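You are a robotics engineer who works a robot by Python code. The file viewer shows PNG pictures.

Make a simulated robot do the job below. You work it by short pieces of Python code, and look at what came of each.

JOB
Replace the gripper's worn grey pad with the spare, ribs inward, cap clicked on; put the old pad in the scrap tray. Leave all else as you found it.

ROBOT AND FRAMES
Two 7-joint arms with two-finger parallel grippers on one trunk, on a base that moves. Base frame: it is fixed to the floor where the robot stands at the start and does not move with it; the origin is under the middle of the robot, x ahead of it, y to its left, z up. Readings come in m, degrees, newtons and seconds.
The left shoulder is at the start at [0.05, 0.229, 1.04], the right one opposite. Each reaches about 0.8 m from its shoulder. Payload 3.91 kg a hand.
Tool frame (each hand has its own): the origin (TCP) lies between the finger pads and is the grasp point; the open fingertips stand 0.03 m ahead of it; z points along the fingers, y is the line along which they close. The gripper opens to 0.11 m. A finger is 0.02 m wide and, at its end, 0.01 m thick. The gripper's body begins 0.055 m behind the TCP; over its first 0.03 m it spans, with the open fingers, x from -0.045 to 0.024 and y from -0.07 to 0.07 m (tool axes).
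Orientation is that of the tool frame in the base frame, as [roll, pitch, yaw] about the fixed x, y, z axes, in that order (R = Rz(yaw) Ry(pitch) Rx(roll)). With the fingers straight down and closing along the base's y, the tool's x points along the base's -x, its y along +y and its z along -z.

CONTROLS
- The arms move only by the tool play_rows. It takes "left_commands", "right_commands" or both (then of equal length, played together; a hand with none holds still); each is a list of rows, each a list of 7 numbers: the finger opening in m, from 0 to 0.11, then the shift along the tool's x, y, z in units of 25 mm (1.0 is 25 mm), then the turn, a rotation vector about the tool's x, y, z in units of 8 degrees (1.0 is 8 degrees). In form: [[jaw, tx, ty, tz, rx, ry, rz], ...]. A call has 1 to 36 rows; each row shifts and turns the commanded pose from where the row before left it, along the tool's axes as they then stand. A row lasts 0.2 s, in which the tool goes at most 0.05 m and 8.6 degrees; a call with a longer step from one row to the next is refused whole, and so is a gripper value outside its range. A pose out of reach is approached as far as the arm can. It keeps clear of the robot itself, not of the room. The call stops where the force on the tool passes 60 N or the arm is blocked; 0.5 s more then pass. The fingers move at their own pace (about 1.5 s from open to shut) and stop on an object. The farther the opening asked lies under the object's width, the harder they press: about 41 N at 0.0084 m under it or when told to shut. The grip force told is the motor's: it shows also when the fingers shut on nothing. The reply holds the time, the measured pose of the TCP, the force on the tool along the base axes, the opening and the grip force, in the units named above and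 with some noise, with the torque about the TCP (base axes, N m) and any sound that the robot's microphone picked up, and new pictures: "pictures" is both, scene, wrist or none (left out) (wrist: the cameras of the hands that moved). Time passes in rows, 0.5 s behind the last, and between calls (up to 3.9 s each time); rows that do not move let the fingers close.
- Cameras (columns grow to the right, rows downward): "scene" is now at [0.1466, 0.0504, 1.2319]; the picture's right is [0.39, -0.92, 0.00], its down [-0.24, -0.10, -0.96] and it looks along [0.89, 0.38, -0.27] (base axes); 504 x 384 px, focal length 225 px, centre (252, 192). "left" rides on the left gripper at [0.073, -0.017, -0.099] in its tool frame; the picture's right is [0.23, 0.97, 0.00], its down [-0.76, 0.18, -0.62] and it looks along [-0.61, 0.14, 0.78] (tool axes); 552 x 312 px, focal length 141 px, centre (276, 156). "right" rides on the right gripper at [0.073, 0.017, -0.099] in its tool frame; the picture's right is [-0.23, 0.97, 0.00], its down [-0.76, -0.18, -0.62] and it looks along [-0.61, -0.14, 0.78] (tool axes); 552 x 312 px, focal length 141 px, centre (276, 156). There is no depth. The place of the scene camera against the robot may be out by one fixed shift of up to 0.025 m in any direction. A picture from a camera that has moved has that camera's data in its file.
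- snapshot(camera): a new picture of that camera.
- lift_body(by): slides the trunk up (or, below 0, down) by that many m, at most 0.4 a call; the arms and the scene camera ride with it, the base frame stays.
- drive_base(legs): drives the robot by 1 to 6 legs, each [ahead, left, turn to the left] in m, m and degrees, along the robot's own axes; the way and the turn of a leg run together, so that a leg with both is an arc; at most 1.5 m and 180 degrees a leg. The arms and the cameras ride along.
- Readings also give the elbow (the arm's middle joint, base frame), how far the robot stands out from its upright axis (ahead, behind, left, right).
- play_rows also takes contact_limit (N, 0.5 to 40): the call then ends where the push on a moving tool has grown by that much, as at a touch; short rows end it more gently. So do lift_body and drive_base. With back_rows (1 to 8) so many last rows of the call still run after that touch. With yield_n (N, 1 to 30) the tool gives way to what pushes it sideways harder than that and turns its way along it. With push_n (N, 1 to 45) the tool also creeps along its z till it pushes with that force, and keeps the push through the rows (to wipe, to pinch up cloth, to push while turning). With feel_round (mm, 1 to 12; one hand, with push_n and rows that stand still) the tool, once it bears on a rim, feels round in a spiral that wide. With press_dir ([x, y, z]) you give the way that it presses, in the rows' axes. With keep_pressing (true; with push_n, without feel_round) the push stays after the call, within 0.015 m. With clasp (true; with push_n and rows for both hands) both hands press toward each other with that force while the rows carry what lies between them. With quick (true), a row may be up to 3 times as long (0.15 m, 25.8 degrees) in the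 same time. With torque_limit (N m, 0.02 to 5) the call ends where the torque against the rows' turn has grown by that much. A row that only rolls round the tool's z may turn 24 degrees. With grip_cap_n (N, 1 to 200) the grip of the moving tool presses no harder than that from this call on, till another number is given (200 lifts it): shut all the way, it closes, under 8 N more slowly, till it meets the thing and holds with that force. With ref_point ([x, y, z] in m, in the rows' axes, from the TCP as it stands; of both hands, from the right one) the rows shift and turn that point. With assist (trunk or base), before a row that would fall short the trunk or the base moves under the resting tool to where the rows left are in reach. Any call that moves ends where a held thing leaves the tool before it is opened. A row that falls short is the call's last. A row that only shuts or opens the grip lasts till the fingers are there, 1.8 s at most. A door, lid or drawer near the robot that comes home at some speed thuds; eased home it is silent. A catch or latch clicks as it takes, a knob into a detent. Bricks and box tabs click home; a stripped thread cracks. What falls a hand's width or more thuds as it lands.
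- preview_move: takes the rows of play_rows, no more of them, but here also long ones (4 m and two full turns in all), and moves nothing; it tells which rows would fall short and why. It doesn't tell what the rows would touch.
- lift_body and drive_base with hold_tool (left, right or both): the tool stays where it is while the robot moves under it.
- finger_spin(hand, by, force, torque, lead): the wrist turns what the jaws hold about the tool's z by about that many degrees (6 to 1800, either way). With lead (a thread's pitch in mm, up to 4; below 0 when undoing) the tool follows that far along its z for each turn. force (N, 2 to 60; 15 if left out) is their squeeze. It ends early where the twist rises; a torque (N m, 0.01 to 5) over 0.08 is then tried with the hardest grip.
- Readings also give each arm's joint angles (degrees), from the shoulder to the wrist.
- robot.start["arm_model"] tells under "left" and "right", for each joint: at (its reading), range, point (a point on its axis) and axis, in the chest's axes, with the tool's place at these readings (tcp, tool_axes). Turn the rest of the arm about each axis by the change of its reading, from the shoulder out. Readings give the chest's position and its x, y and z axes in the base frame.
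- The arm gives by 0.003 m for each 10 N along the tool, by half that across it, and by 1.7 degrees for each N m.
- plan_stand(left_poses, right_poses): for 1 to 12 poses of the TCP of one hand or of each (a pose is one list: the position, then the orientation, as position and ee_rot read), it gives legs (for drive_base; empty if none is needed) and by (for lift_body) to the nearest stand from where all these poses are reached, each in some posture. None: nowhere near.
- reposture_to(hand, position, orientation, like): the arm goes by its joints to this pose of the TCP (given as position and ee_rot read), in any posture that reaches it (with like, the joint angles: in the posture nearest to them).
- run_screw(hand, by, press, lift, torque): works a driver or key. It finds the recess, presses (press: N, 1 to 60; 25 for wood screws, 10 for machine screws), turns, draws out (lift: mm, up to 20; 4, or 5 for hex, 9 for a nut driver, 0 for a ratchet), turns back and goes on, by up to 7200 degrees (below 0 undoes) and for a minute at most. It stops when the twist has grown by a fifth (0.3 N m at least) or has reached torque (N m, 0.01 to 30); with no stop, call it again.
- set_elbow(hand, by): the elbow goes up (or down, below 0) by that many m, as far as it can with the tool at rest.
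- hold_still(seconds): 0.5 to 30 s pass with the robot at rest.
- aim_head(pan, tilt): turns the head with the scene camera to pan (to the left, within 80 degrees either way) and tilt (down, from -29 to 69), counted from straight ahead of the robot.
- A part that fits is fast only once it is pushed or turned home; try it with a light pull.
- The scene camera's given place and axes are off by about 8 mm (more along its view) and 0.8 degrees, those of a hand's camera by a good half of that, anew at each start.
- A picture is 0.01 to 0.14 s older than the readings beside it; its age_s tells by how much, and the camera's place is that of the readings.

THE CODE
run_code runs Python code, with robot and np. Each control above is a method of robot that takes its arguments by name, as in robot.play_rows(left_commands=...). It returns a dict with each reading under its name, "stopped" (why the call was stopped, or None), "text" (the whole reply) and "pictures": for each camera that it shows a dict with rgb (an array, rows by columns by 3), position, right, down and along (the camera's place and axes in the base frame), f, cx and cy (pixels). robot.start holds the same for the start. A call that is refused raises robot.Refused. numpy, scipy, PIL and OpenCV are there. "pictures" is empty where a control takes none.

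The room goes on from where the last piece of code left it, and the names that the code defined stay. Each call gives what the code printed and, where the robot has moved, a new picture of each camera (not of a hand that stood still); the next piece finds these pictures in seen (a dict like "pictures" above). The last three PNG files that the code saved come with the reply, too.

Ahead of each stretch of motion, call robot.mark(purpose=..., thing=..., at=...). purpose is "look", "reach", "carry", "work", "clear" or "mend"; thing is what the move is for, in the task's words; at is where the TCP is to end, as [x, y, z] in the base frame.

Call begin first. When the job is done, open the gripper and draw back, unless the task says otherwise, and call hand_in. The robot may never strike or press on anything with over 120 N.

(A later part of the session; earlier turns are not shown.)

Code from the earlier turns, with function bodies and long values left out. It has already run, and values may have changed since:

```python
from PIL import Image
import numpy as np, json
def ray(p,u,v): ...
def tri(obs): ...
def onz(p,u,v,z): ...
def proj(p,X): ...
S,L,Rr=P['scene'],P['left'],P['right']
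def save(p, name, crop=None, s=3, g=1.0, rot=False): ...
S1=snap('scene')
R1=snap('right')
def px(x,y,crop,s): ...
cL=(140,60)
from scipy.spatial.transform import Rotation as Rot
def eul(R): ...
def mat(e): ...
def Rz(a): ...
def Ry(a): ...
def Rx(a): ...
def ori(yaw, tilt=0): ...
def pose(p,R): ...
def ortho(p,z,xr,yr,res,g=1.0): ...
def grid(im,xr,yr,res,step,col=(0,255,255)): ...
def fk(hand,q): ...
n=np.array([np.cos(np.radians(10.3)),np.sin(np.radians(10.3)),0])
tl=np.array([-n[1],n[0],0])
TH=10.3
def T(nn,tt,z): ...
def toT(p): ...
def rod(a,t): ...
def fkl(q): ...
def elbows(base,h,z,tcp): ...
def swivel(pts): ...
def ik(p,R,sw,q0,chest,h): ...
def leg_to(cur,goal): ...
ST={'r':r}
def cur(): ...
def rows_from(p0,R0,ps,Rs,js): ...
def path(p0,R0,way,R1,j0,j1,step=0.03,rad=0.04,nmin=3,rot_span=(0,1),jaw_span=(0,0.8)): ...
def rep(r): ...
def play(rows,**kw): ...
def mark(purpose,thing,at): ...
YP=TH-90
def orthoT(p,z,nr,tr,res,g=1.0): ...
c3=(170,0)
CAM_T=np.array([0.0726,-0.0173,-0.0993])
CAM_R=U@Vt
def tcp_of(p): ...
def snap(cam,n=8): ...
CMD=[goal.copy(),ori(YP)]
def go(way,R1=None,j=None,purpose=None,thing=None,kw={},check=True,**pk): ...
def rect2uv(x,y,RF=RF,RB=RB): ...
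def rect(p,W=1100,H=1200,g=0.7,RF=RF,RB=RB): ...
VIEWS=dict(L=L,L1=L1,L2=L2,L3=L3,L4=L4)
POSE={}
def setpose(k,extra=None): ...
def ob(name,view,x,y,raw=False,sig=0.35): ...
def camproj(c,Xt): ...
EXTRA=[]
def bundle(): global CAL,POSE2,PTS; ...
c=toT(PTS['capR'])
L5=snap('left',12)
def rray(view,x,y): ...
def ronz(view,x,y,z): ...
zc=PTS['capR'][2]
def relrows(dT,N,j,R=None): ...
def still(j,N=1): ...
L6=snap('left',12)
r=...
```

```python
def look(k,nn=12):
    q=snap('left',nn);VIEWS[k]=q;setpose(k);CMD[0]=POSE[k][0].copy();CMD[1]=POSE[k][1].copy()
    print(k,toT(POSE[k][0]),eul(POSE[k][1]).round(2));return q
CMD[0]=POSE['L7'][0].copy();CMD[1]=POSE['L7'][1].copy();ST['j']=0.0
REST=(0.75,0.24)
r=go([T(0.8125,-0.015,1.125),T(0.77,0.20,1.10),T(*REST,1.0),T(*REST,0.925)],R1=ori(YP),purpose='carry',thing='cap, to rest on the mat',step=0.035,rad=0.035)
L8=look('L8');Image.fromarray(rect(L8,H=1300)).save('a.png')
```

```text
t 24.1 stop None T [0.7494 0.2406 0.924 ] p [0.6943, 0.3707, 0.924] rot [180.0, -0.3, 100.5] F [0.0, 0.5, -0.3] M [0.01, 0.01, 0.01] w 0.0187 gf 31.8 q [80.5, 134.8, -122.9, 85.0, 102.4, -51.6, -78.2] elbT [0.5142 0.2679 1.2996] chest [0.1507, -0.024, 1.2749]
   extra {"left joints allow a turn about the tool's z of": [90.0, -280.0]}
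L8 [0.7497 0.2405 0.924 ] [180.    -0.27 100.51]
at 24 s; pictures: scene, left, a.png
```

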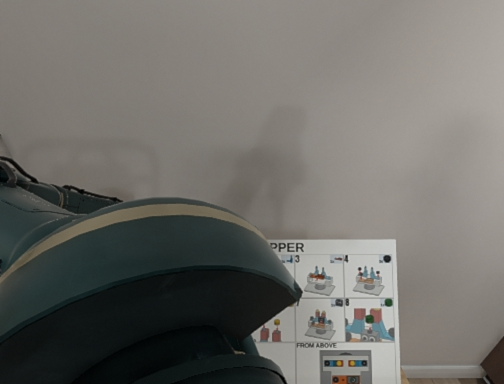

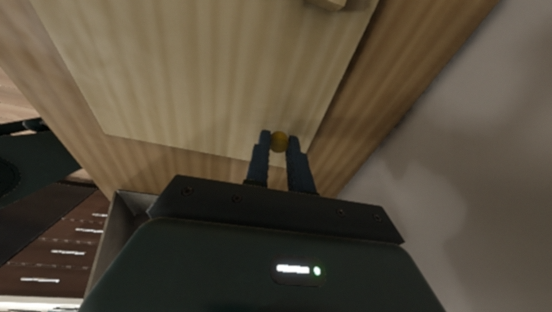

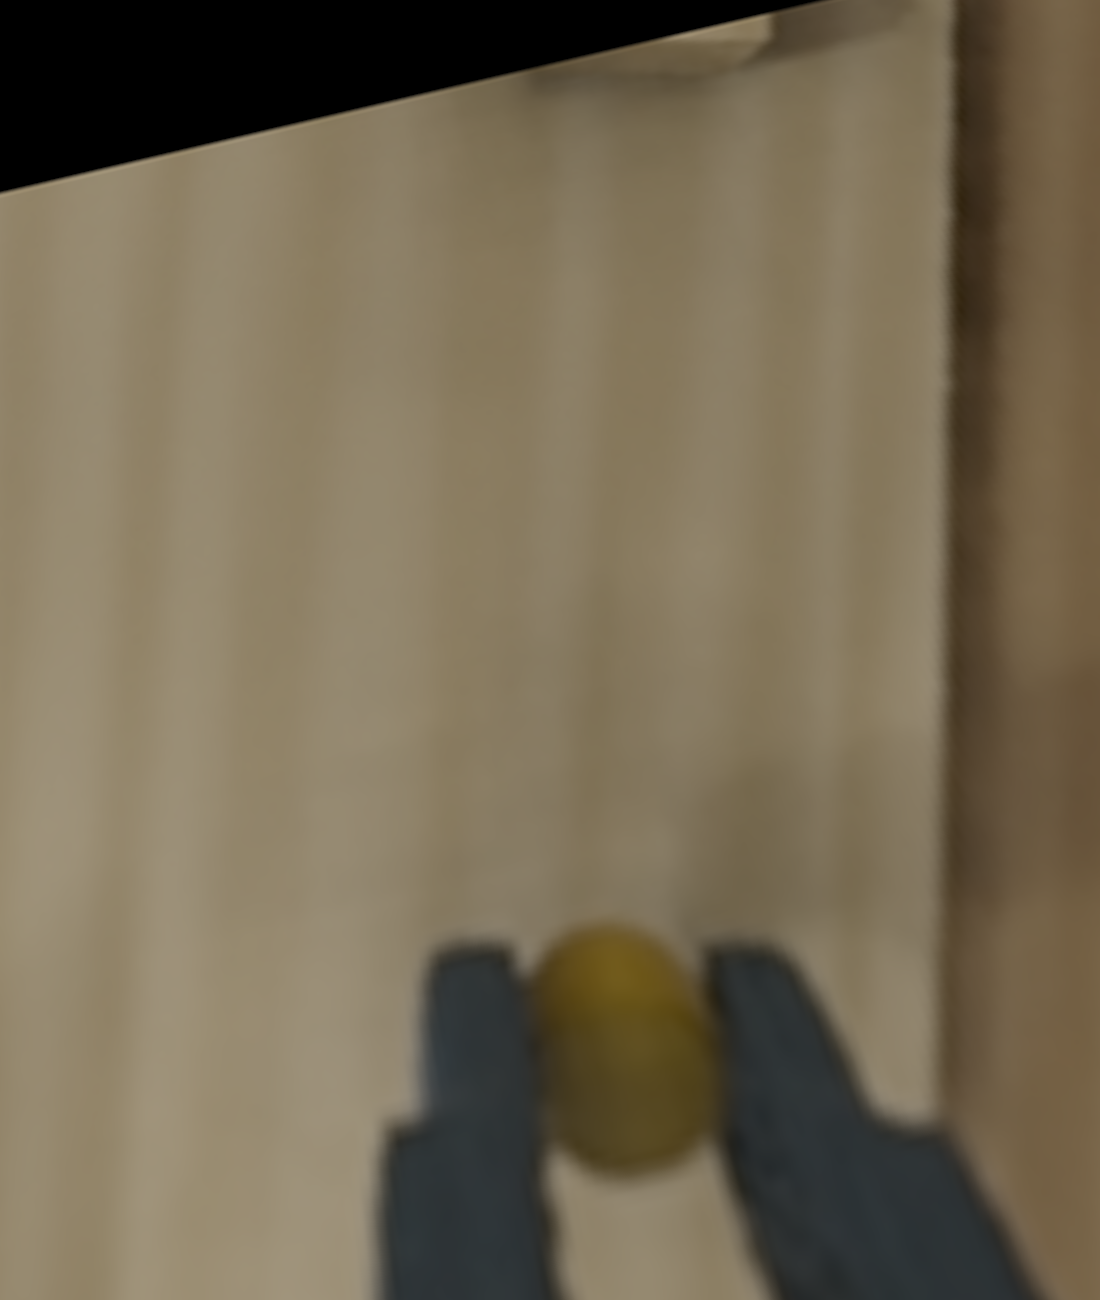

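```python
mark('carry','cap, to rest on the mat',T(*REST,0.90))
r=play(relrows((0,0,-0.015),3,0.0)+relrows((0,0,-0.022),18,0.0),contact_limit=2.5)
L9=look('L9');Image.fromarray(np.hstack([rect(q,H=1300)[700:,350:850] for q in (L6,L8,L9)])).save('a.png')
```

```text
t 27.3 stop stopped in row 14 (left hand): the force on the tool changed by as much as was asked; the commanded pose now lies on the row's line, as far along as the tool got T [0.7486 0.2399 0.9001] p [0.6936, 0.3699, 0.9001] rot [180.0, -0.3, 100.5] F [-0.3, -0.7, 0.0] M [-0.02, 0.0, -0.03] w 0.0187 gf 31.6 q [84.2, 132.9, -127.8, 82.1, 101.9, -49.3, -78.5] elbT [0.5193 0.2645 1.2851] chest [0.1507, -0.024, 1.2749]
   extra {"left joints allow a turn about the tool's z of": [90.0, -280.0], 'stopped in row 14 (left hand)': "the force on the tool changed by as much as was asked; the commanded pose now lies on the row's line, as far along as the tool got"}
L9 [0.7497 0.24   0.9   ] [-179.92   -0.22  100.54]
at 27 s; pictures: scene, left, a.png
```

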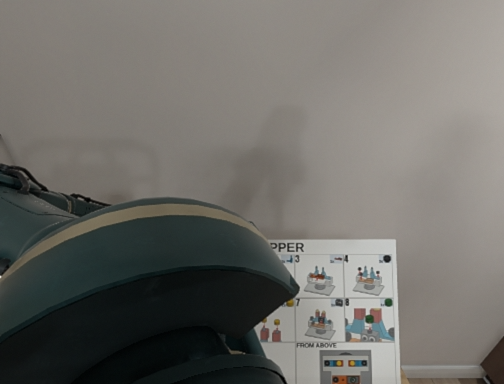

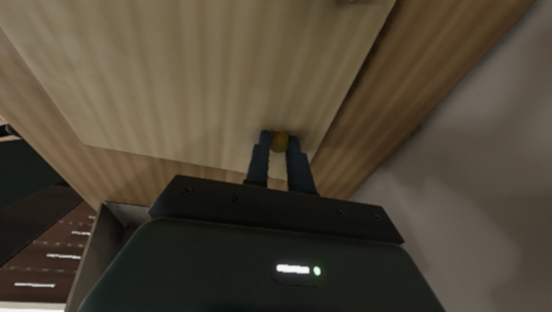

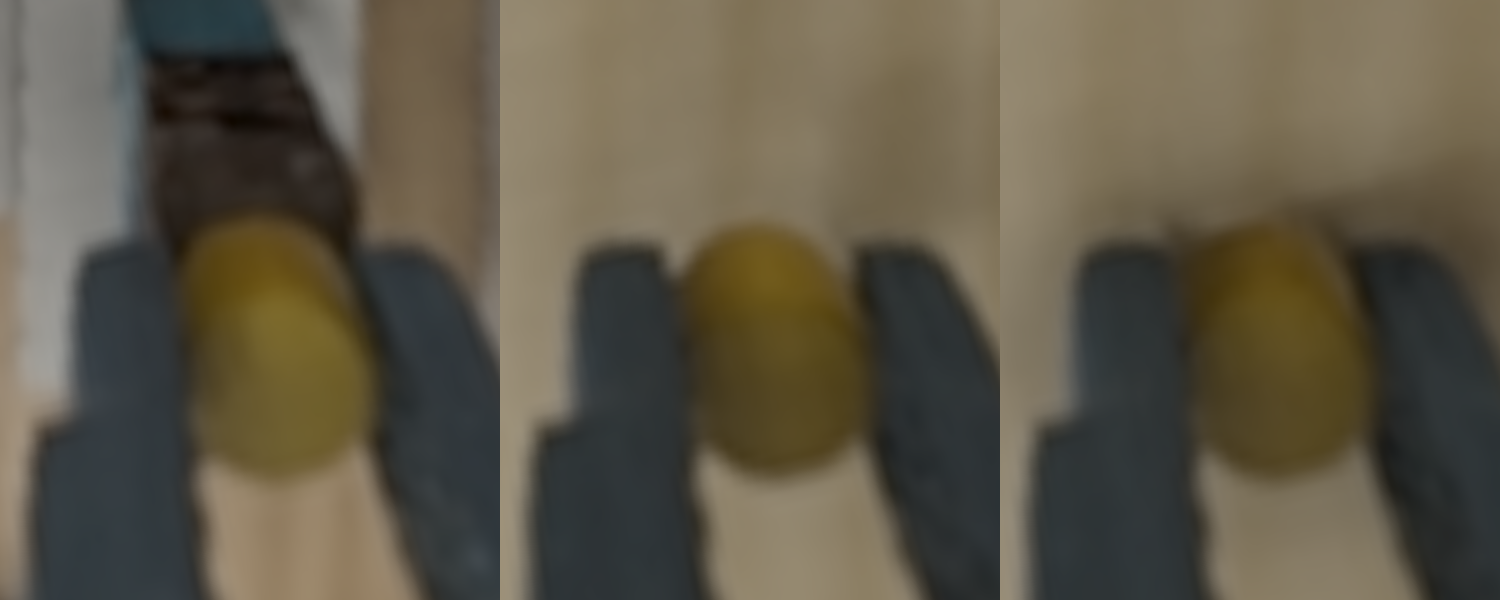

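```python
CAPREST=POSE['L9']
mark('clear','cap',T(*REST,0.90))
r=play(still(0.045,1));ST['j']=0.045
L10=look('L10')
r=go([T(*REST,1.02),T(0.77,0.20,1.11),T(0.8125,-0.015,1.125),T(0.8125,-0.015,1.085)],R1=ori(YP),purpose='reach',thing='worn grey pad',step=0.035,rad=0.035)
L11=look('L11');Image.fromarray(rect(L11,H=1300,g=0.55)).save('a.png')
Image.fromarray(np.hstack([rect(q,H=1300)[700:,350:850] for q in (L5,L10)])).save('b.png')
```

```text
t 28.2 stop None T [0.7486 0.2399 0.9002] p [0.6936, 0.3699, 0.9002] rot [180.0, -0.3, 100.5] F [0.0, -0.3, 0.3] M [-0.01, 0.03, -0.03] w 0.0446 gf 0.0 q [84.2, 132.9, -127.8, 82.2, 101.9, -49.3, -78.5] elbT [0.5193 0.2645 1.2851] chest [0.1507, -0.024, 1.2749]
   extra {'left_mean force': [0.08, -0.08, 0.09], 'right_mean force': [-0.27, 0.07, 0.24], "left joints allow a turn about the tool's z of": [90.0, -280.0]}
L10 [0.7497 0.24   0.9001] [-179.92   -0.22  100.54]
t 31.8 stop None T [ 0.8091 -0.0147  1.0862] p [0.7987, 0.1302, 1.0862] rot [179.5, 0.1, 100.0] F [1.1, 1.2, 0.5] M [0.0, 0.03, 0.0] w 0.0446 gf 0.1 q [49.2, 118.2, -69.8, 97.2, 106.4, -71.2, -42.7] elbT [0.6018 0.1855 1.3645] chest [0.1508, -0.024, 1.2749]
   extra {"left joints allow a turn about the tool's z of": [130.0, -250.0]}
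L11 [ 0.8107 -0.0143  1.0855] [179.58   0.04 100.1 ]
at 32 s; pictures: scene, left, a.png, b.png
```

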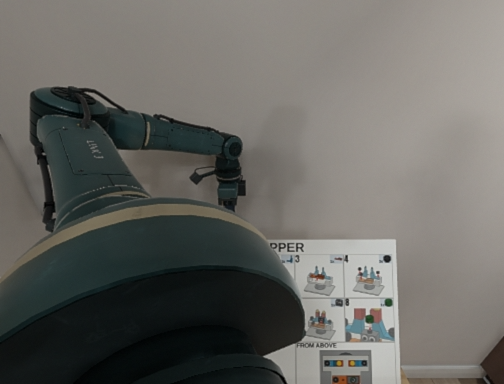

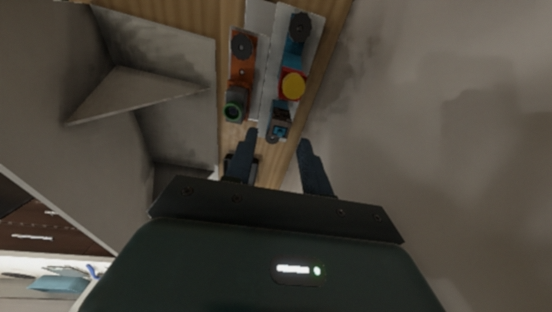

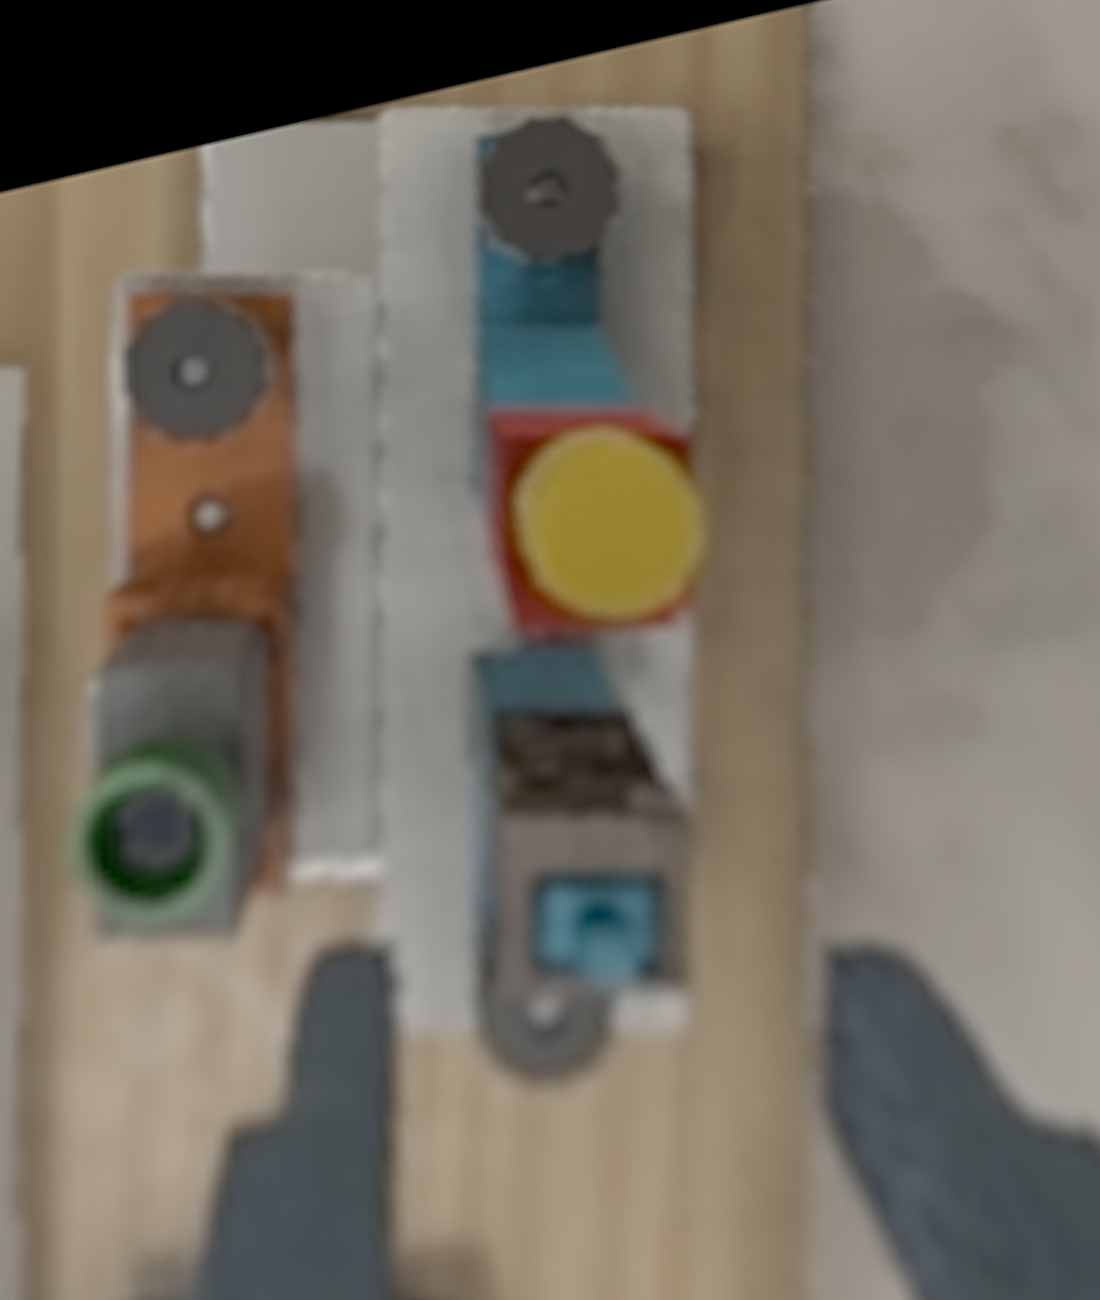

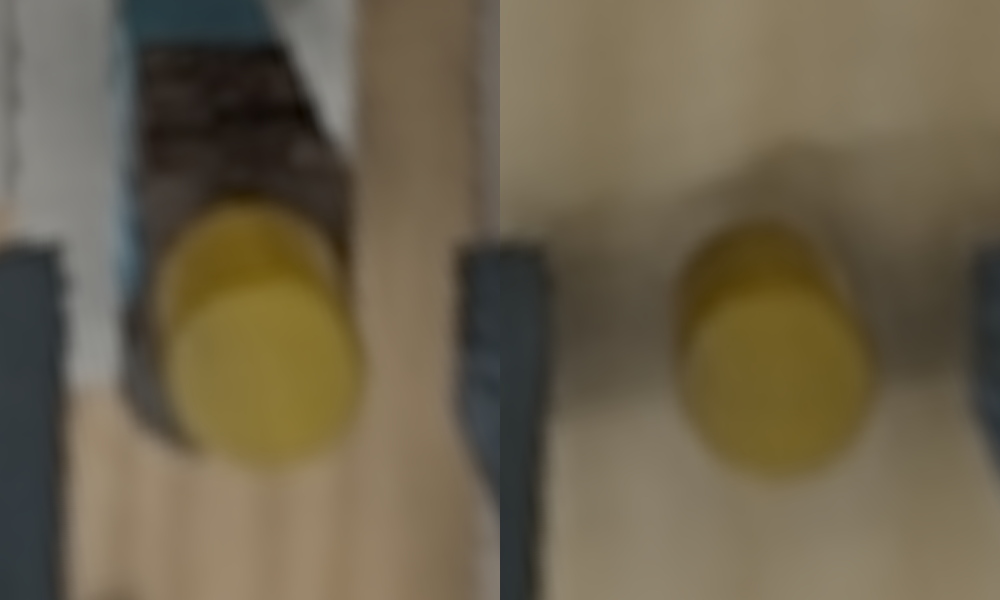

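```python
for nm,a in [('nutO',(193,371)),('pin',(209,514)),('nutL',(547,188)),('capL',(613,524)),('green',(152,839)),('ledge',(116,275)),('nutR',(546,1012))]: ob(nm,'L11',*a)
bundle()
print('pose',toT(POSE2['L11'][0]),eul(POSE2['L11'][1]),toT(tcp_of(L11)[0]))
def fkpose(r):
    a,B,_=fkl(r['left_joint angles']);C=np.array(r['chest axes']).T;return np.array(r['chest position'])+C@a,C@B
for k in ('L4','L5','L6','L7','L11'):
    r=VIEWS[k]['r'];print(k,'fk',toT(fkpose(r)[0]),eul(fkpose(r)[1]).round(2),'read',toT(np.array(r['left_position'])),'cam',toT(tcp_of(VIEWS[k])[0]),'ba',toT(POSE2[k][0]))
for nm,xy in dict(nearL=(497,815),nearR=(688,815),farR=(686,988),holeNL=(535,875),holeNR=(662,875),holeFL=(535,975),holeFR=(662,975),postNL=(543,884),postFR=(652,967)).items(): print(nm,toT(ronz('L11',*xy,1.0315)))
print('stud',toT(ronz('L11',611,962,1.040)))
for z in (0.995,1.0,1.005): print(toT(ronz('L11',496,715,z)),toT(ronz('L11',627,715,z)))
```

```text
cal [ 6.6769 -2.6235 -0.9255] [ 0.4345  0.0975 -0.0167] [0.2441 1.1668] sd [0.9283 0.5351 1.2735] [0.1208 0.1209 0.1204] rms 0.35189131177041394
bodyBL [0.8552 0.1067 0.9129] [ 6.2  5.5 35.1]
bodyBR [ 0.8428 -0.0787  0.9507] [1.  1.5 2.9]
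bodyFR [ 0.7832 -0.0789  0.9513] [0.8 1.9 3.8]
capL [0.8131 0.0385 1.0454] [0.6 0.8 1.8]
capR [ 0.8126 -0.0147  1.0454] [0.6 1.  1.8]
foot [0.6838 0.0465 0.8585] [1.  0.9 3.5]
green [ 0.7511 -0.0144  1.0093] [0.6 1.6 3.3]
ledge [0.7319 0.0698 0.9529] [1.3 0.8 5. ]
matBR [0.8009 0.1787 0.864 ] [12.1  2.2 16.5]
matFL [0.5426 0.5817 0.869 ] [ 2.1  9.3 12.3]
matFR [0.5384 0.1829 0.8689] [ 7.8  2.9 34.2]
nutL [0.813  0.0842 0.9755] [0.6 0.8 2. ]
nutO [0.7506 0.0525 0.9727] [0.6 0.7 2.3]
nutR [ 0.8127 -0.0603  0.9755] [0.6 1.1 2. ]
pin [0.7514 0.0251 0.9625] [1.  1.4 5.9]
plFL [0.7331 0.112  0.8674] [0.9 0.9 2.3]
plFR [ 0.7321 -0.0888  0.8675] [1.1 1.3 2.3]
tabBR [ 0.8969 -0.4035  0.8541] [2.1 2.3 3.6]
[]
fing [-0.3  0.1  0.7  0.3 -0.2  0.2  0.  -0.1  0.6  0.3 -0.2 -0.4  0.6  0.  -0.1 -0.1 -0.8 -0.6]
pose [ 0.8105 -0.0145  1.0854] [179.5779   0.0443 100.0923] [ 0.8122 -0.0139  1.0848]
L4 fk [ 0.8111 -0.0141  1.1243] [-179.91    0.17   99.95] read [ 0.8126 -0.0138  1.1241] cam [ 0.8124 -0.0132  1.124 ] ba [ 0.8123 -0.0132  1.1241]
L5 fk [ 0.8125 -0.0161  1.0665] [-179.89    0.16  100.14] read [ 0.8128 -0.0162  1.066 ] cam [ 0.8132 -0.0157  1.066 ] ba [ 0.8132 -0.0161  1.0659]
L6 fk [ 0.8115 -0.0154  1.0667] [-179.86    0.19  100.07] read [ 0.8128 -0.0151  1.066 ] cam [ 0.8122 -0.0148  1.0658] ba [ 0.8125 -0.0149  1.0659]
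L7 fk [ 0.8114 -0.0148  1.0797] [-179.94    0.2   100.13] read [ 0.812  -0.0157  1.0803] cam [ 0.813  -0.0145  1.079 ] ba [ 0.8125 -0.0151  1.0796]
L11 fk [ 0.8097 -0.015   1.0858] [179.58   0.16 100.11] read [ 0.8091 -0.0147  1.0862] cam [ 0.8122 -0.0139  1.0848] ba [ 0.8105 -0.0145  1.0854]
nearL [ 0.8004 -0.0015  1.0315]
nearR [ 0.825  -0.0016  1.0315]
farR [ 0.8247 -0.0238  1.0315]
holeNL [ 0.8053 -0.0092  1.0315]
holeNR [ 0.8217 -0.0093  1.0315]
holeFL [ 0.8053 -0.0221  1.0315]
holeFR [ 0.8216 -0.0221  1.0315]
postNL [ 0.8064 -0.0104  1.0315]
postFR [ 0.8204 -0.0211  1.0315]
stud [ 0.8137 -0.0157  1.04  ]
[ 0.8027 -0.0013  0.995 ] [ 0.8236 -0.0014  0.995 ]
[0.8024 0.0004 1.    ] [0.8227 0.0004 1.    ]
[0.8021 0.0022 1.005 ] [0.8218 0.0021 1.005 ]
at 32 s; pictures: none, as the robot has not moved
```

```python
CMD[0]=POSE2['L11'][0].copy()
POST=np.array([0.8128,-0.0150])
rows=path(CMD[0],CMD[1],[T(*POST,1.0455)],ori(YP),0.045,0.038,step=0.015)+still(0.0,1)+still(0,2)
mark('reach','worn grey pad',T(*POST,1.0455))
r=play(rows);ST['j']=0
L12=look('L12')
if 0.019<r['left_width']<0.028:
    mark('work','slide the worn grey pad off its post',T(*POST,1.10))
    r=play(relrows((0,0,0.012),3,0)+relrows((0,0,0.045),9,0),contact_limit=25)
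    L13=look('L13')
    Image.fromarray(np.hstack([rect(q,H=1400,g=0.55)[300:,300:900] for q in (L12,L13)])).save('a.png')
```

```text
t 34.2 stop None T [ 0.813  -0.015   1.0458] p [0.8026, 0.1306, 1.0458] rot [-179.7, 0.0, 100.6] F [0.3, -0.1, 0.7] M [0.04, 0.0, -0.02] w 0.0234 gf 31.2 q [48.4, 115.0, -74.9, 95.6, 105.6, -65.8, -42.4] elbT [0.6137 0.1738 1.3545] chest [0.1507, -0.024, 1.2749]
   extra {'left_mean force': [-0.2, 0.14, 0.02], 'right_mean force': [0.09, 0.26, -0.17], "left joints allow a turn about the tool's z of": [130.0, -250.0]}
L12 [ 0.8134 -0.0149  1.046 ] [-179.85    0.09  100.57]
t 37.0 stop None T [ 0.8139 -0.0152  1.1032] p [0.8035, 0.1306, 1.1032] rot [-179.8, 0.1, 100.6] F [-0.2, 1.1, 0.2] M [0.03, -0.01, 0.04] w 0.0234 gf 31.9 q [49.0, 118.4, -67.0, 95.8, 107.5, -74.5, -43.1] elbT [0.6029 0.1843 1.3683] chest [0.1508, -0.024, 1.2749]
   extra {"left joints allow a turn about the tool's z of": [130.0, -250.0]}
L13 [ 0.8142 -0.0152  1.1036] [-179.94    0.07  100.65]
at 37 s; pictures: scene, left, a.png
```

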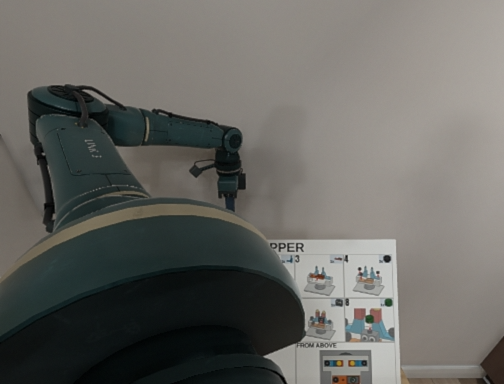

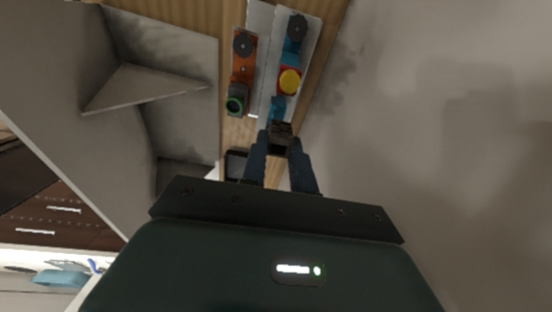

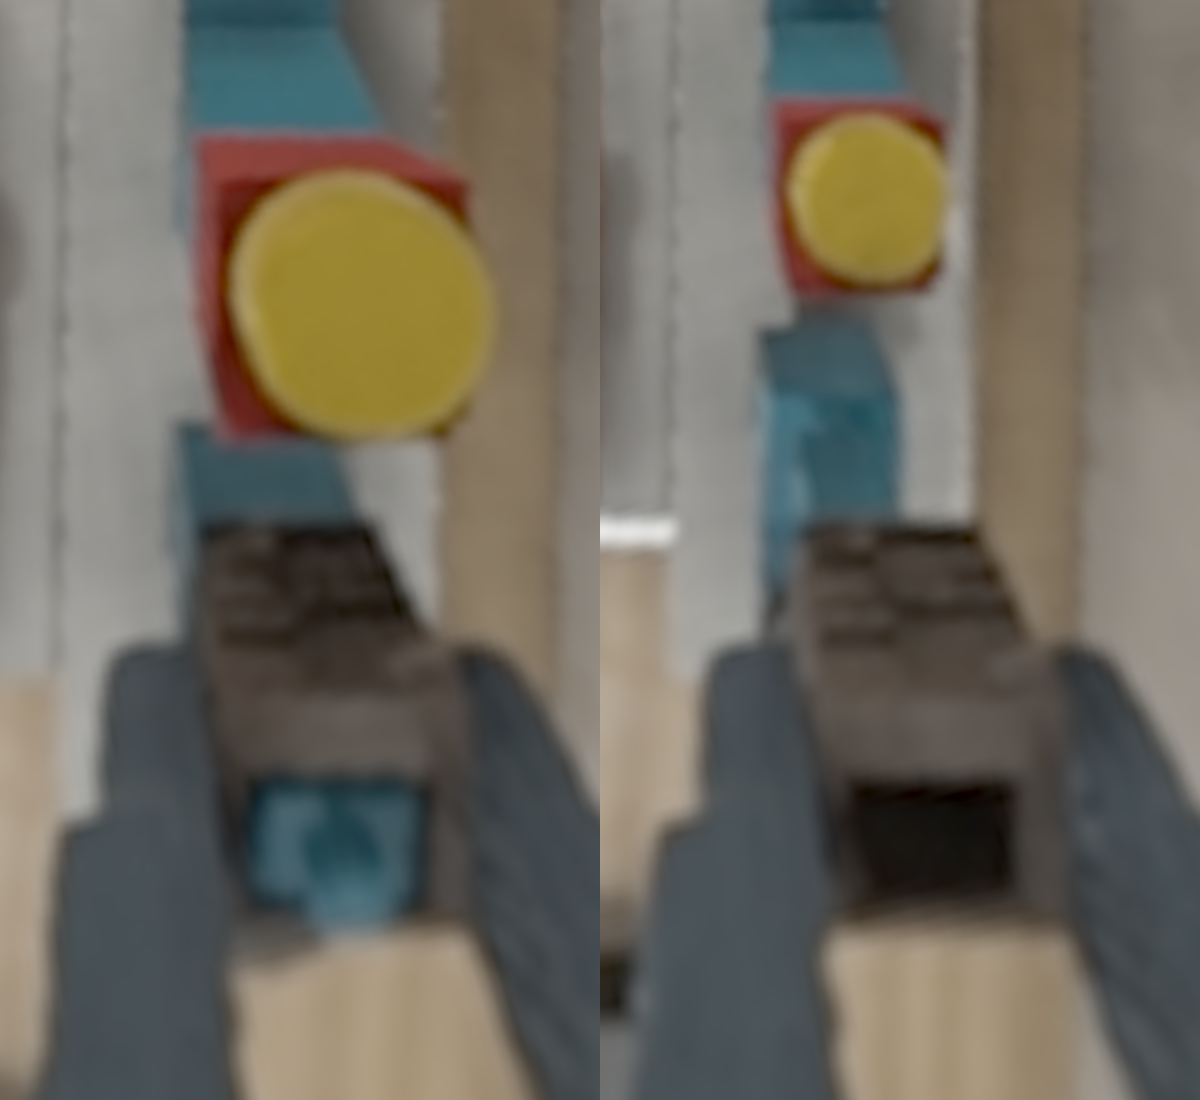

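```python
def calpic(k):
    p,R=POSE2.get(k,POSE[k]);Rc=R@Rot.from_rotvec(CAL[3:6]).as_matrix()@CAM_R
    return dict(rgb=VIEWS[k]['rgb'],position=p+R@(CAM_T+CAL[:3]),right=Rc[:,0],down=Rc[:,1],along=Rc[:,2],f=140.8,cx=275.5,cy=155.5)
for xy in [(703,245),(871,310),(785,523),(618,452)]: print('tray',toT(ronz('L2',*xy,0.872)))
print('boardTR',toT(tri([(calpic('L2'),*rect2uv(513,590)),(calpic('L1'),74.5,116)])[0]))
print('boardTL',toT(tri([(calpic('L3'),139,23),(calpic('L1'),*px(520,441,cL,7))])[0]))
def clear(r):
    a,B,pts=fkl(r['left_joint angles']);C=np.array(r['chest axes']).T;W=np.array(r['chest position'])+pts@C.T
    out=[]
    for i,j in ((1,3),(3,5)):
        ps=np.array([toT(W[i]+(W[j]-W[i])*k) for k in np.linspace(0,1,30)])
        out.append(np.min(np.sqrt((ps[:,0]-0.65)**2+(ps[:,2]-1.132)**2+np.clip(ps[:,1]-0.05,0,9)**2)))
    print('clearance upper/fore',np.round(out,3),'swivel',round(swivel(pts)))
TRAY=(0.772,-0.262)
r=go([T(0.79,-0.16,1.11),T(*TRAY,1.07),T(*TRAY,1.0)],R1=ori(YP),purpose='carry',thing='old pad to the scrap tray',step=0.03,rad=0.05)
if r:
    clear(r);L14=look('L14');Image.fromarray(rect(L14,H=1400,g=0.55)).save('a.png')
    print(robot.preview_move(left_commands=relrows((0,0,-0.10),10,0))['text'])
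```

```text
tray [ 0.7061 -0.2081  0.872 ]
tray [ 0.8049 -0.2062  0.872 ]
tray [ 0.806  -0.3322  0.872 ]
tray [ 0.7064 -0.331   0.872 ]
boardTR [ 0.6415 -0.3736  1.123 ]
boardTL [0.6404 0.0478 1.1228]
t 40.0 stop None T [ 0.7698 -0.2618  0.9982] p [0.8042, -0.1199, 0.9982] rot [-179.8, 0.0, 100.0] F [0.6, 0.1, -0.5] M [0.03, -0.01, 0.04] w 0.0234 gf 31.1 q [42.1, 72.3, -44.5, 85.3, 77.3, -88.0, -14.8] elbT [0.6776 0.0232 1.2039] chest [0.1508, -0.024, 1.2749]
   extra {"left joints allow a turn about the tool's z of": [150.0, -190.0]}
clearance upper/fore [0.077 0.077] swivel 98
L14 [ 0.7698 -0.2614  0.9988] [-179.66   -0.06  100.2 ]
every row is in reach
at 40 s; pictures: scene, left, a.png
```

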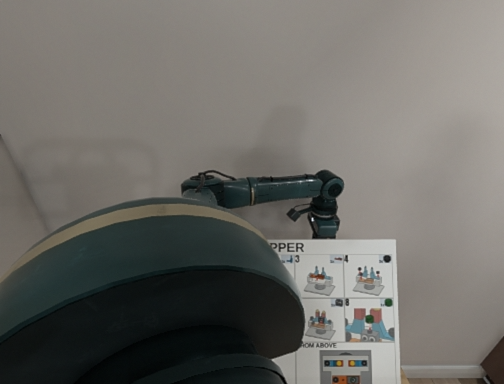

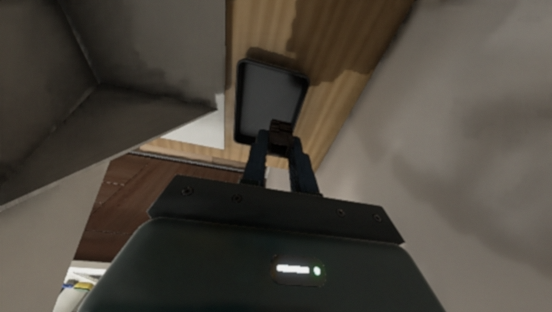

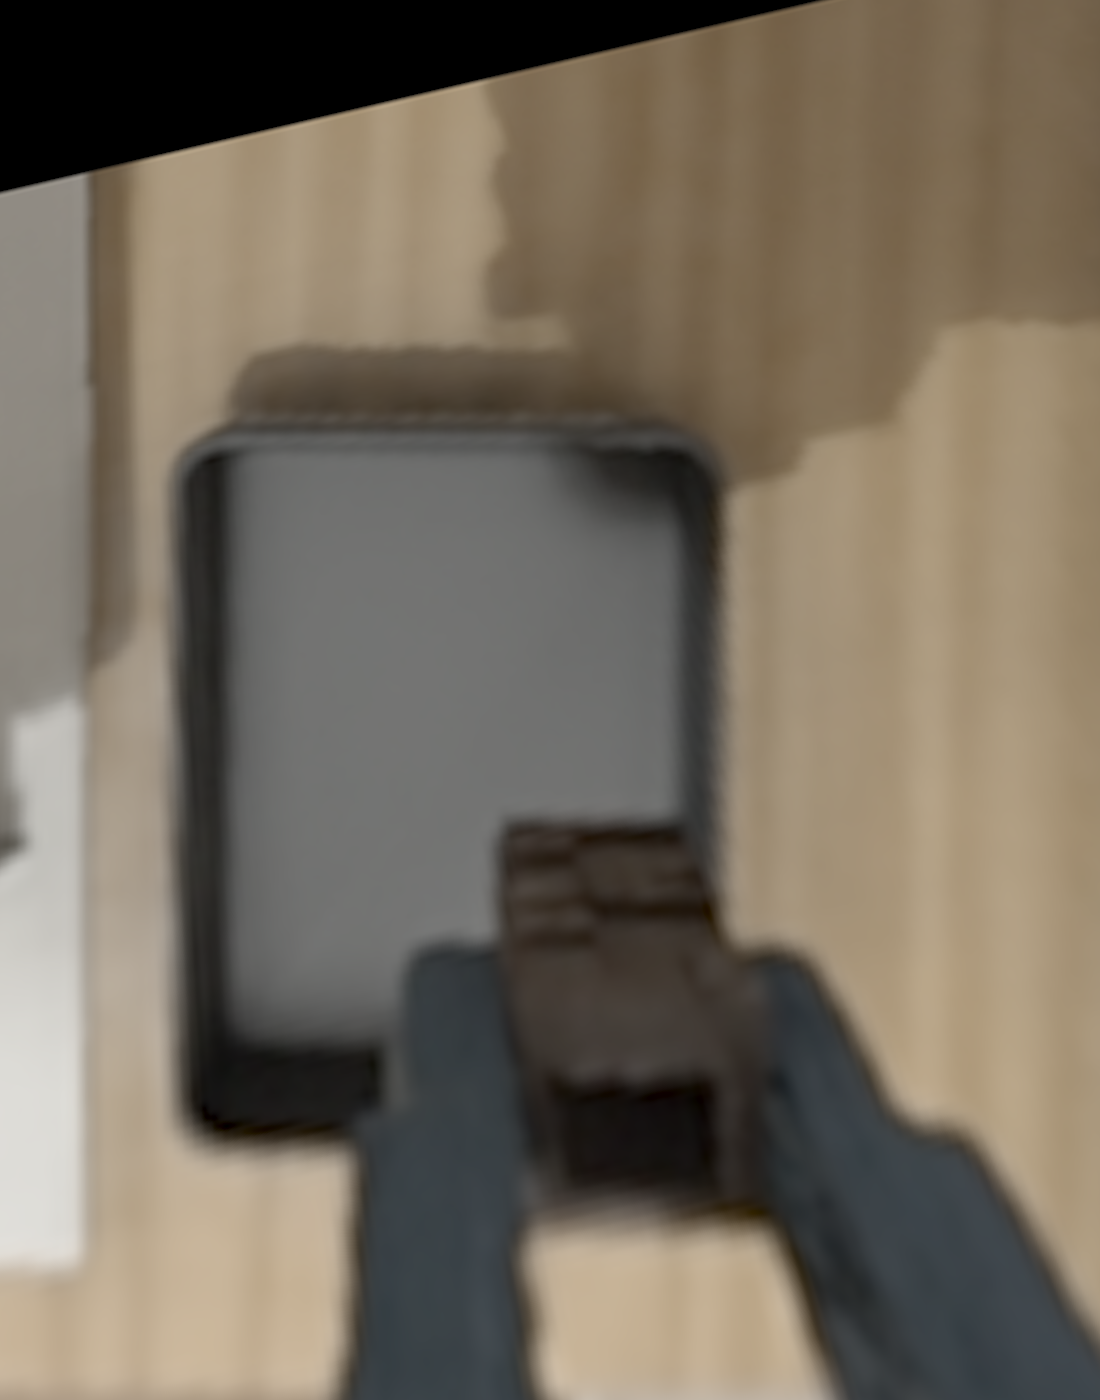

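```python
mark('carry','old pad to the scrap tray',T(0.765,-0.262,0.91))
r=robot.set_elbow(hand='left',by=0.14);ST['r']=r;rep(r);clear(r)
L15=look('L15')
print(toT(tri([(calpic('L2'),*rect2uv(782,516)),(calpic('L3'),*px(545,995,c3,6))])[0]),toT(tri([(calpic('L2'),*rect2uv(622,449)),(calpic('L14'),*rect2uv(192,1134))])[0]),toT(tri([(calpic('L2'),*rect2uv(866,312)),(calpic('L14'),*rect2uv(708,445))])[0]))
```

```text
t 42.7 stop None T [ 0.7698 -0.2619  0.9985] p [0.8042, -0.12, 0.9985] rot [-179.8, 0.1, 100.0] F [0.3, 0.8, -0.9] M [-0.01, 0.01, 0.03] w 0.0234 gf 31.3 q [119.0, 70.1, -144.7, 85.4, 103.1, -64.2, -14.8] elbT [ 0.6825 -0.0017  1.3151] chest [0.1508, -0.0239, 1.274]
   extra {'left hand out of reach, approached as far as the arm can': 'row 1'}
clearance upper/fore [0.178 0.131] swivel 63
L15 [ 0.7698 -0.2615  0.999 ] [-179.68    0.04  100.17]
[ 0.8004 -0.3291  0.8841] [ 0.7066 -0.3288  0.8868] [ 0.8017 -0.2088  0.8758]
at 43 s; pictures: scene
```

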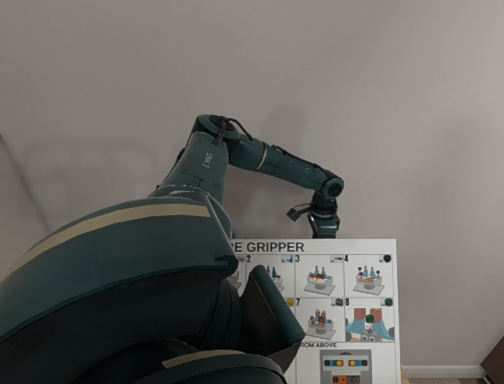

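```python
r=go([T(0.767,-0.262,0.93)],R1=ori(YP),step=0.02)
if r:
    clear(r)
    if r['left_elbow'][2]>1.23 and r['stopped'] is None:
        r=play(relrows((0,0,-0.008),2,0)+relrows((0,0,-0.022),11,0.0),contact_limit=2.5);clear(r)
    L16=look('L16');Image.fromarray(rect(L16,H=1400,g=0.55)).save('a.png')
```

```text
t 44.3 stop None T [ 0.767  -0.2628  0.9305] p [0.8016, -0.1214, 0.9305] rot [179.9, -0.1, 100.1] F [-0.1, 0.2, -0.2] M [-0.03, -0.02, 0.01] w 0.0234 gf 31.1 q [96.2, 69.2, -128.5, 80.7, 98.2, -58.2, -13.9] elbT [ 0.6874 -0.019   1.2769] chest [0.1508, -0.024, 1.275]
   extra {"left joints allow a turn about the tool's z of": [160.0, -180.0]}
clearance upper/fore [0.144 0.098] swivel 62
t 46.9 stop stopped in row 10 (left hand): the force on the tool changed by as much as was asked; the commanded pose now lies on the row's line, as far along as the tool got T [ 0.7678 -0.2613  0.9092] p [0.8021, -0.1198, 0.9092] rot [179.9, -0.2, 100.1] F [-0.1, 1.3, 0.6] M [0.05, 0.01, 0.01] w 0.0234 gf 31.5 q [87.4, 68.9, -120.5, 78.7, 95.9, -57.6, -14.1] elbT [ 0.6835 -0.0206  1.2585] chest [0.1507, -0.0239, 1.2746]
   extra {"left joints allow a turn about the tool's z of": [150.0, -190.0], 'stopped in row 10 (left hand)': "the force on the tool changed by as much as was asked; the commanded pose now lies on the row's line, as far along as the tool got"}
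clearance upper/fore [0.128 0.089] swivel 64
L16 [ 0.768  -0.2619  0.9091] [179.75  -0.1  100.16]
at 47 s; pictures: scene, left, a.png
```

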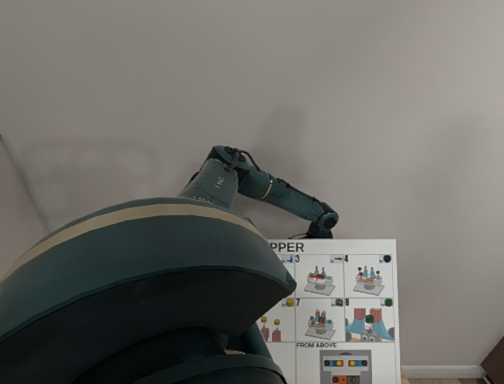

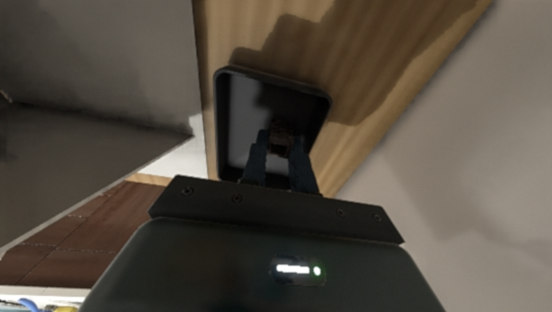

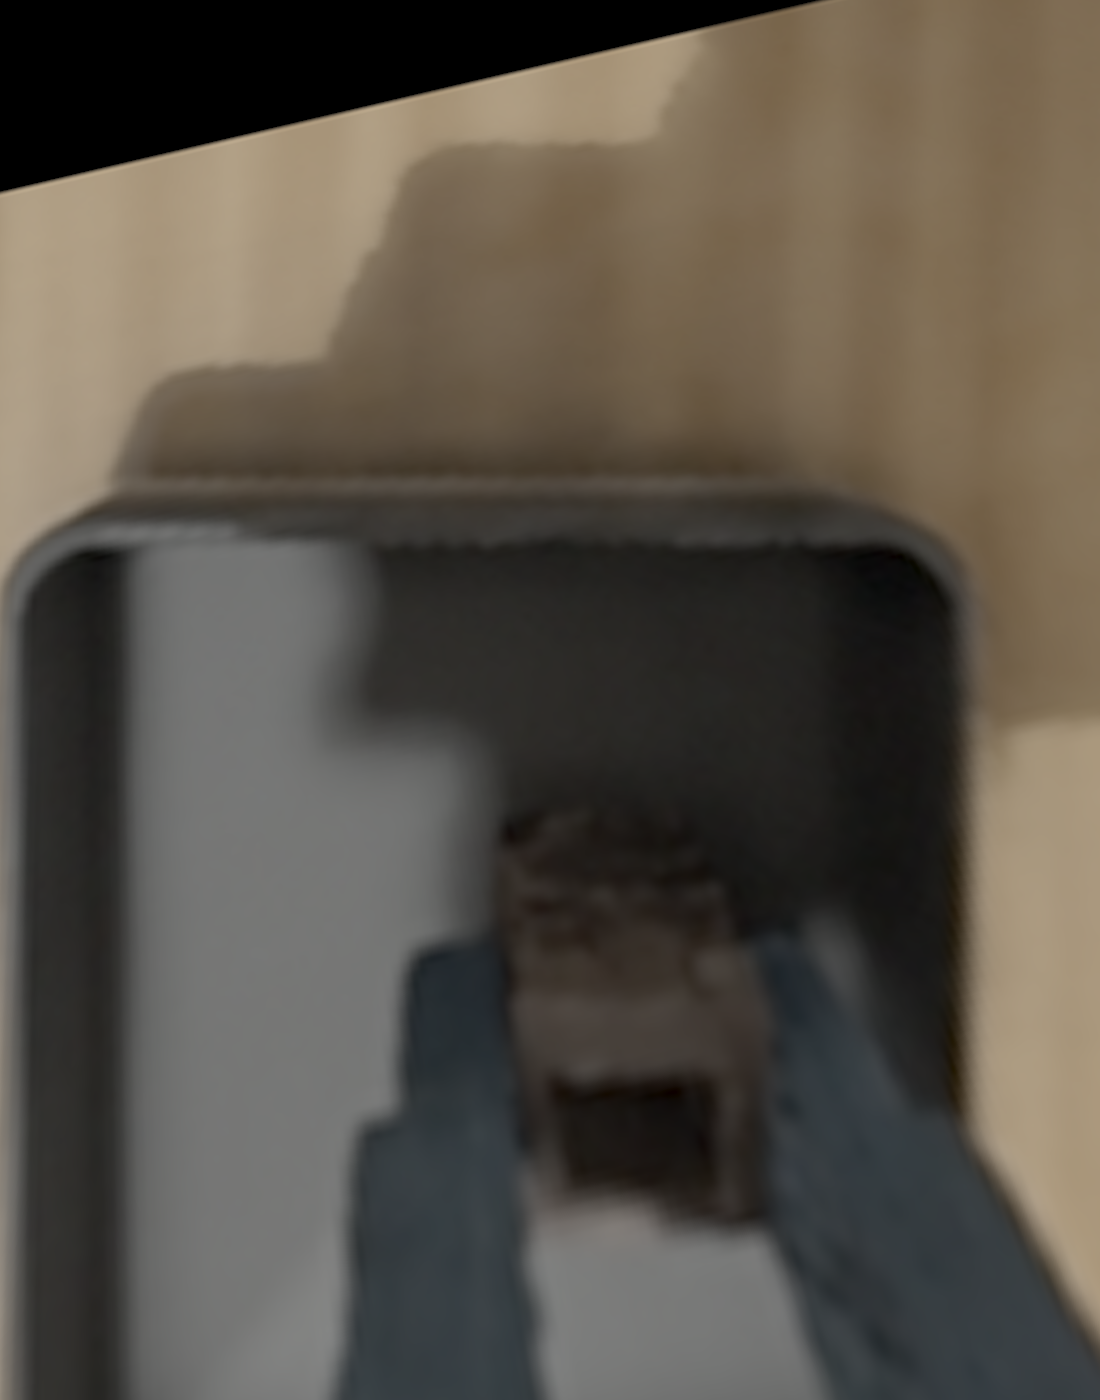

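```python
print(toT(tri([(calpic('L'),340.6,135),(calpic('L1'),*px(1279,346,cL,7))])[0]),toT(onz(calpic('L'),340.6,135,0.883)),toT(onz(calpic('L1'),*px(1279,346,cL,7),0.883)))
nr=(0.61,0.72);tr=(0.41,0.52)
ims=[grid(orthoT(q,0.90,nr,tr,0.0002,0.6),nr,tr,0.0002,0.02) for q in (calpic('L'),S1,Rr,R1)]
Image.fromarray(np.vstack([np.hstack(ims[:2]),np.hstack(ims[2:])])).save('a.png')
way=[T(0.768,-0.262,1.02),T(0.785,-0.14,1.125),T(0.78,0.16,1.125),T(0.665,0.45,1.03),T(0.665,0.455,0.915)]
rows=path(CMD[0],CMD[1],way,ori(-10),0.034,0.05,step=0.04,rot_span=(0.2,0.85));print(len(rows),robot.preview_move(left_commands=rows)['text'])
```

```text
[0.6602 0.4543 0.8932] [0.666  0.4596 0.883 ] [0.6636 0.4579 0.883 ]
27 every row is in reach
at 47 s; pictures: scene, a.png
```

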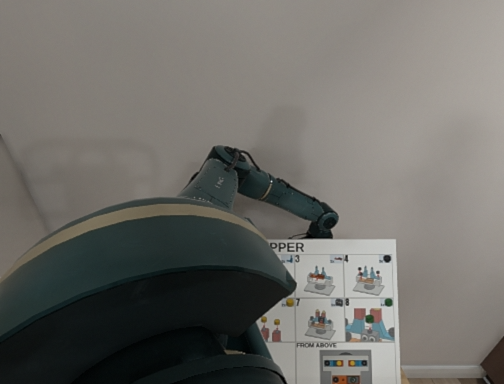

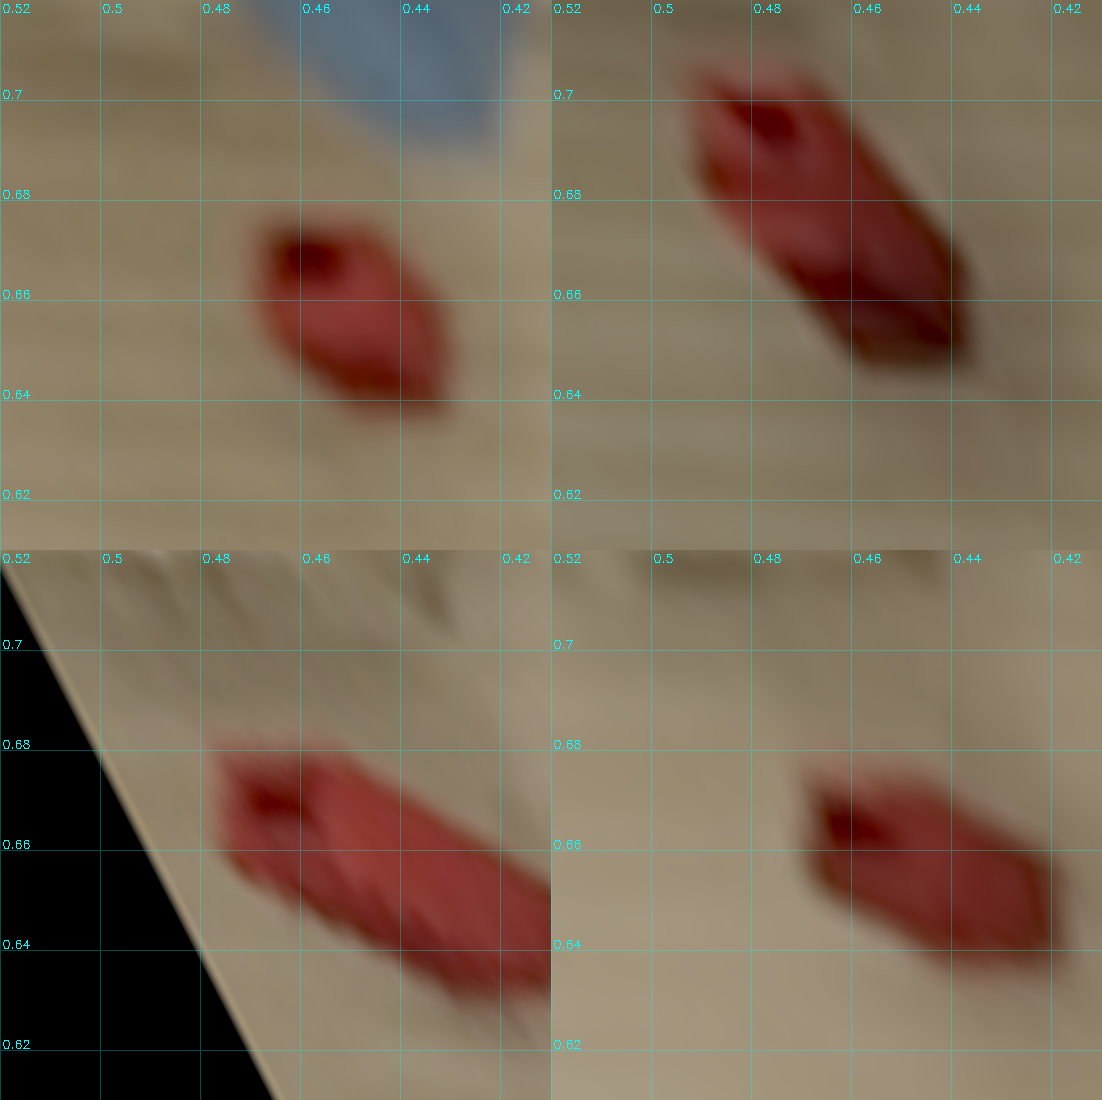

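```python
mark('clear','old pad in the scrap tray',T(0.768,-0.262,1.01))
rows=still(0.034,1)+path(CMD[0],CMD[1],[T(0.768,-0.262,1.01)],ori(YP),0.034,0.034,step=0.03)
r=play(rows);ST['j']=0.034;clear(r)
L17=look('L17');Image.fromarray(rect(L17,H=1300,g=0.55)).save('a.png')
if r['left_elbow'][2]>1.24 and r['stopped'] is None:
    way=[T(0.78,-0.19,1.125),T(0.775,0.16,1.125),T(0.667,0.458,1.04),T(0.667,0.458,0.955)]
    r=go(way,R1=ori(TH),j=0.05,purpose='reach',thing='spare pad',step=0.04,rad=0.06,rot_span=(0.1,0.88))
    if r:
        L18=look('L18');Image.fromarray(rect(L18,H=1300,g=0.55)).save('b.png')
```

```text
t 48.9 stop None T [ 0.7683 -0.2606  1.0101] p [0.8025, -0.119, 1.0101] rot [179.8, -0.1, 100.2] F [-0.4, 0.4, -0.5] M [0.02, -0.03, -0.03] w 0.0343 gf 0.1 q [98.4, 76.0, -113.9, 86.7, 92.8, -74.4, -12.5] elbT [0.6844 0.0144 1.2775] chest [0.1507, -0.024, 1.2746]
   extra {"left joints allow a turn about the tool's z of": [160.0, -180.0]}
clearance upper/fore [0.148 0.13 ] swivel 77
L17 [ 0.768  -0.2607  1.0109] [179.73   0.01 100.03]
t 55.8 stop None T [0.662  0.4553 0.9532] p [0.5699, 0.5663, 0.9532] rot [-179.7, 0.0, -169.4] F [-1.0, 0.6, 0.0] M [0.03, -0.02, 0.02] w 0.05 gf 0.2 q [80.7, 142.6, -136.9, 53.4, 133.9, -56.4, -38.6] elbT [0.472  0.2834 1.2995] chest [0.1508, -0.024, 1.2741]
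   extra {"left joints allow a turn about the tool's z of": [130.0, -210.0]}
L18 [0.6612 0.4548 0.9532] [-179.72    0.02 -169.46]
at 56 s; pictures: scene, left, a.png, b.png
```

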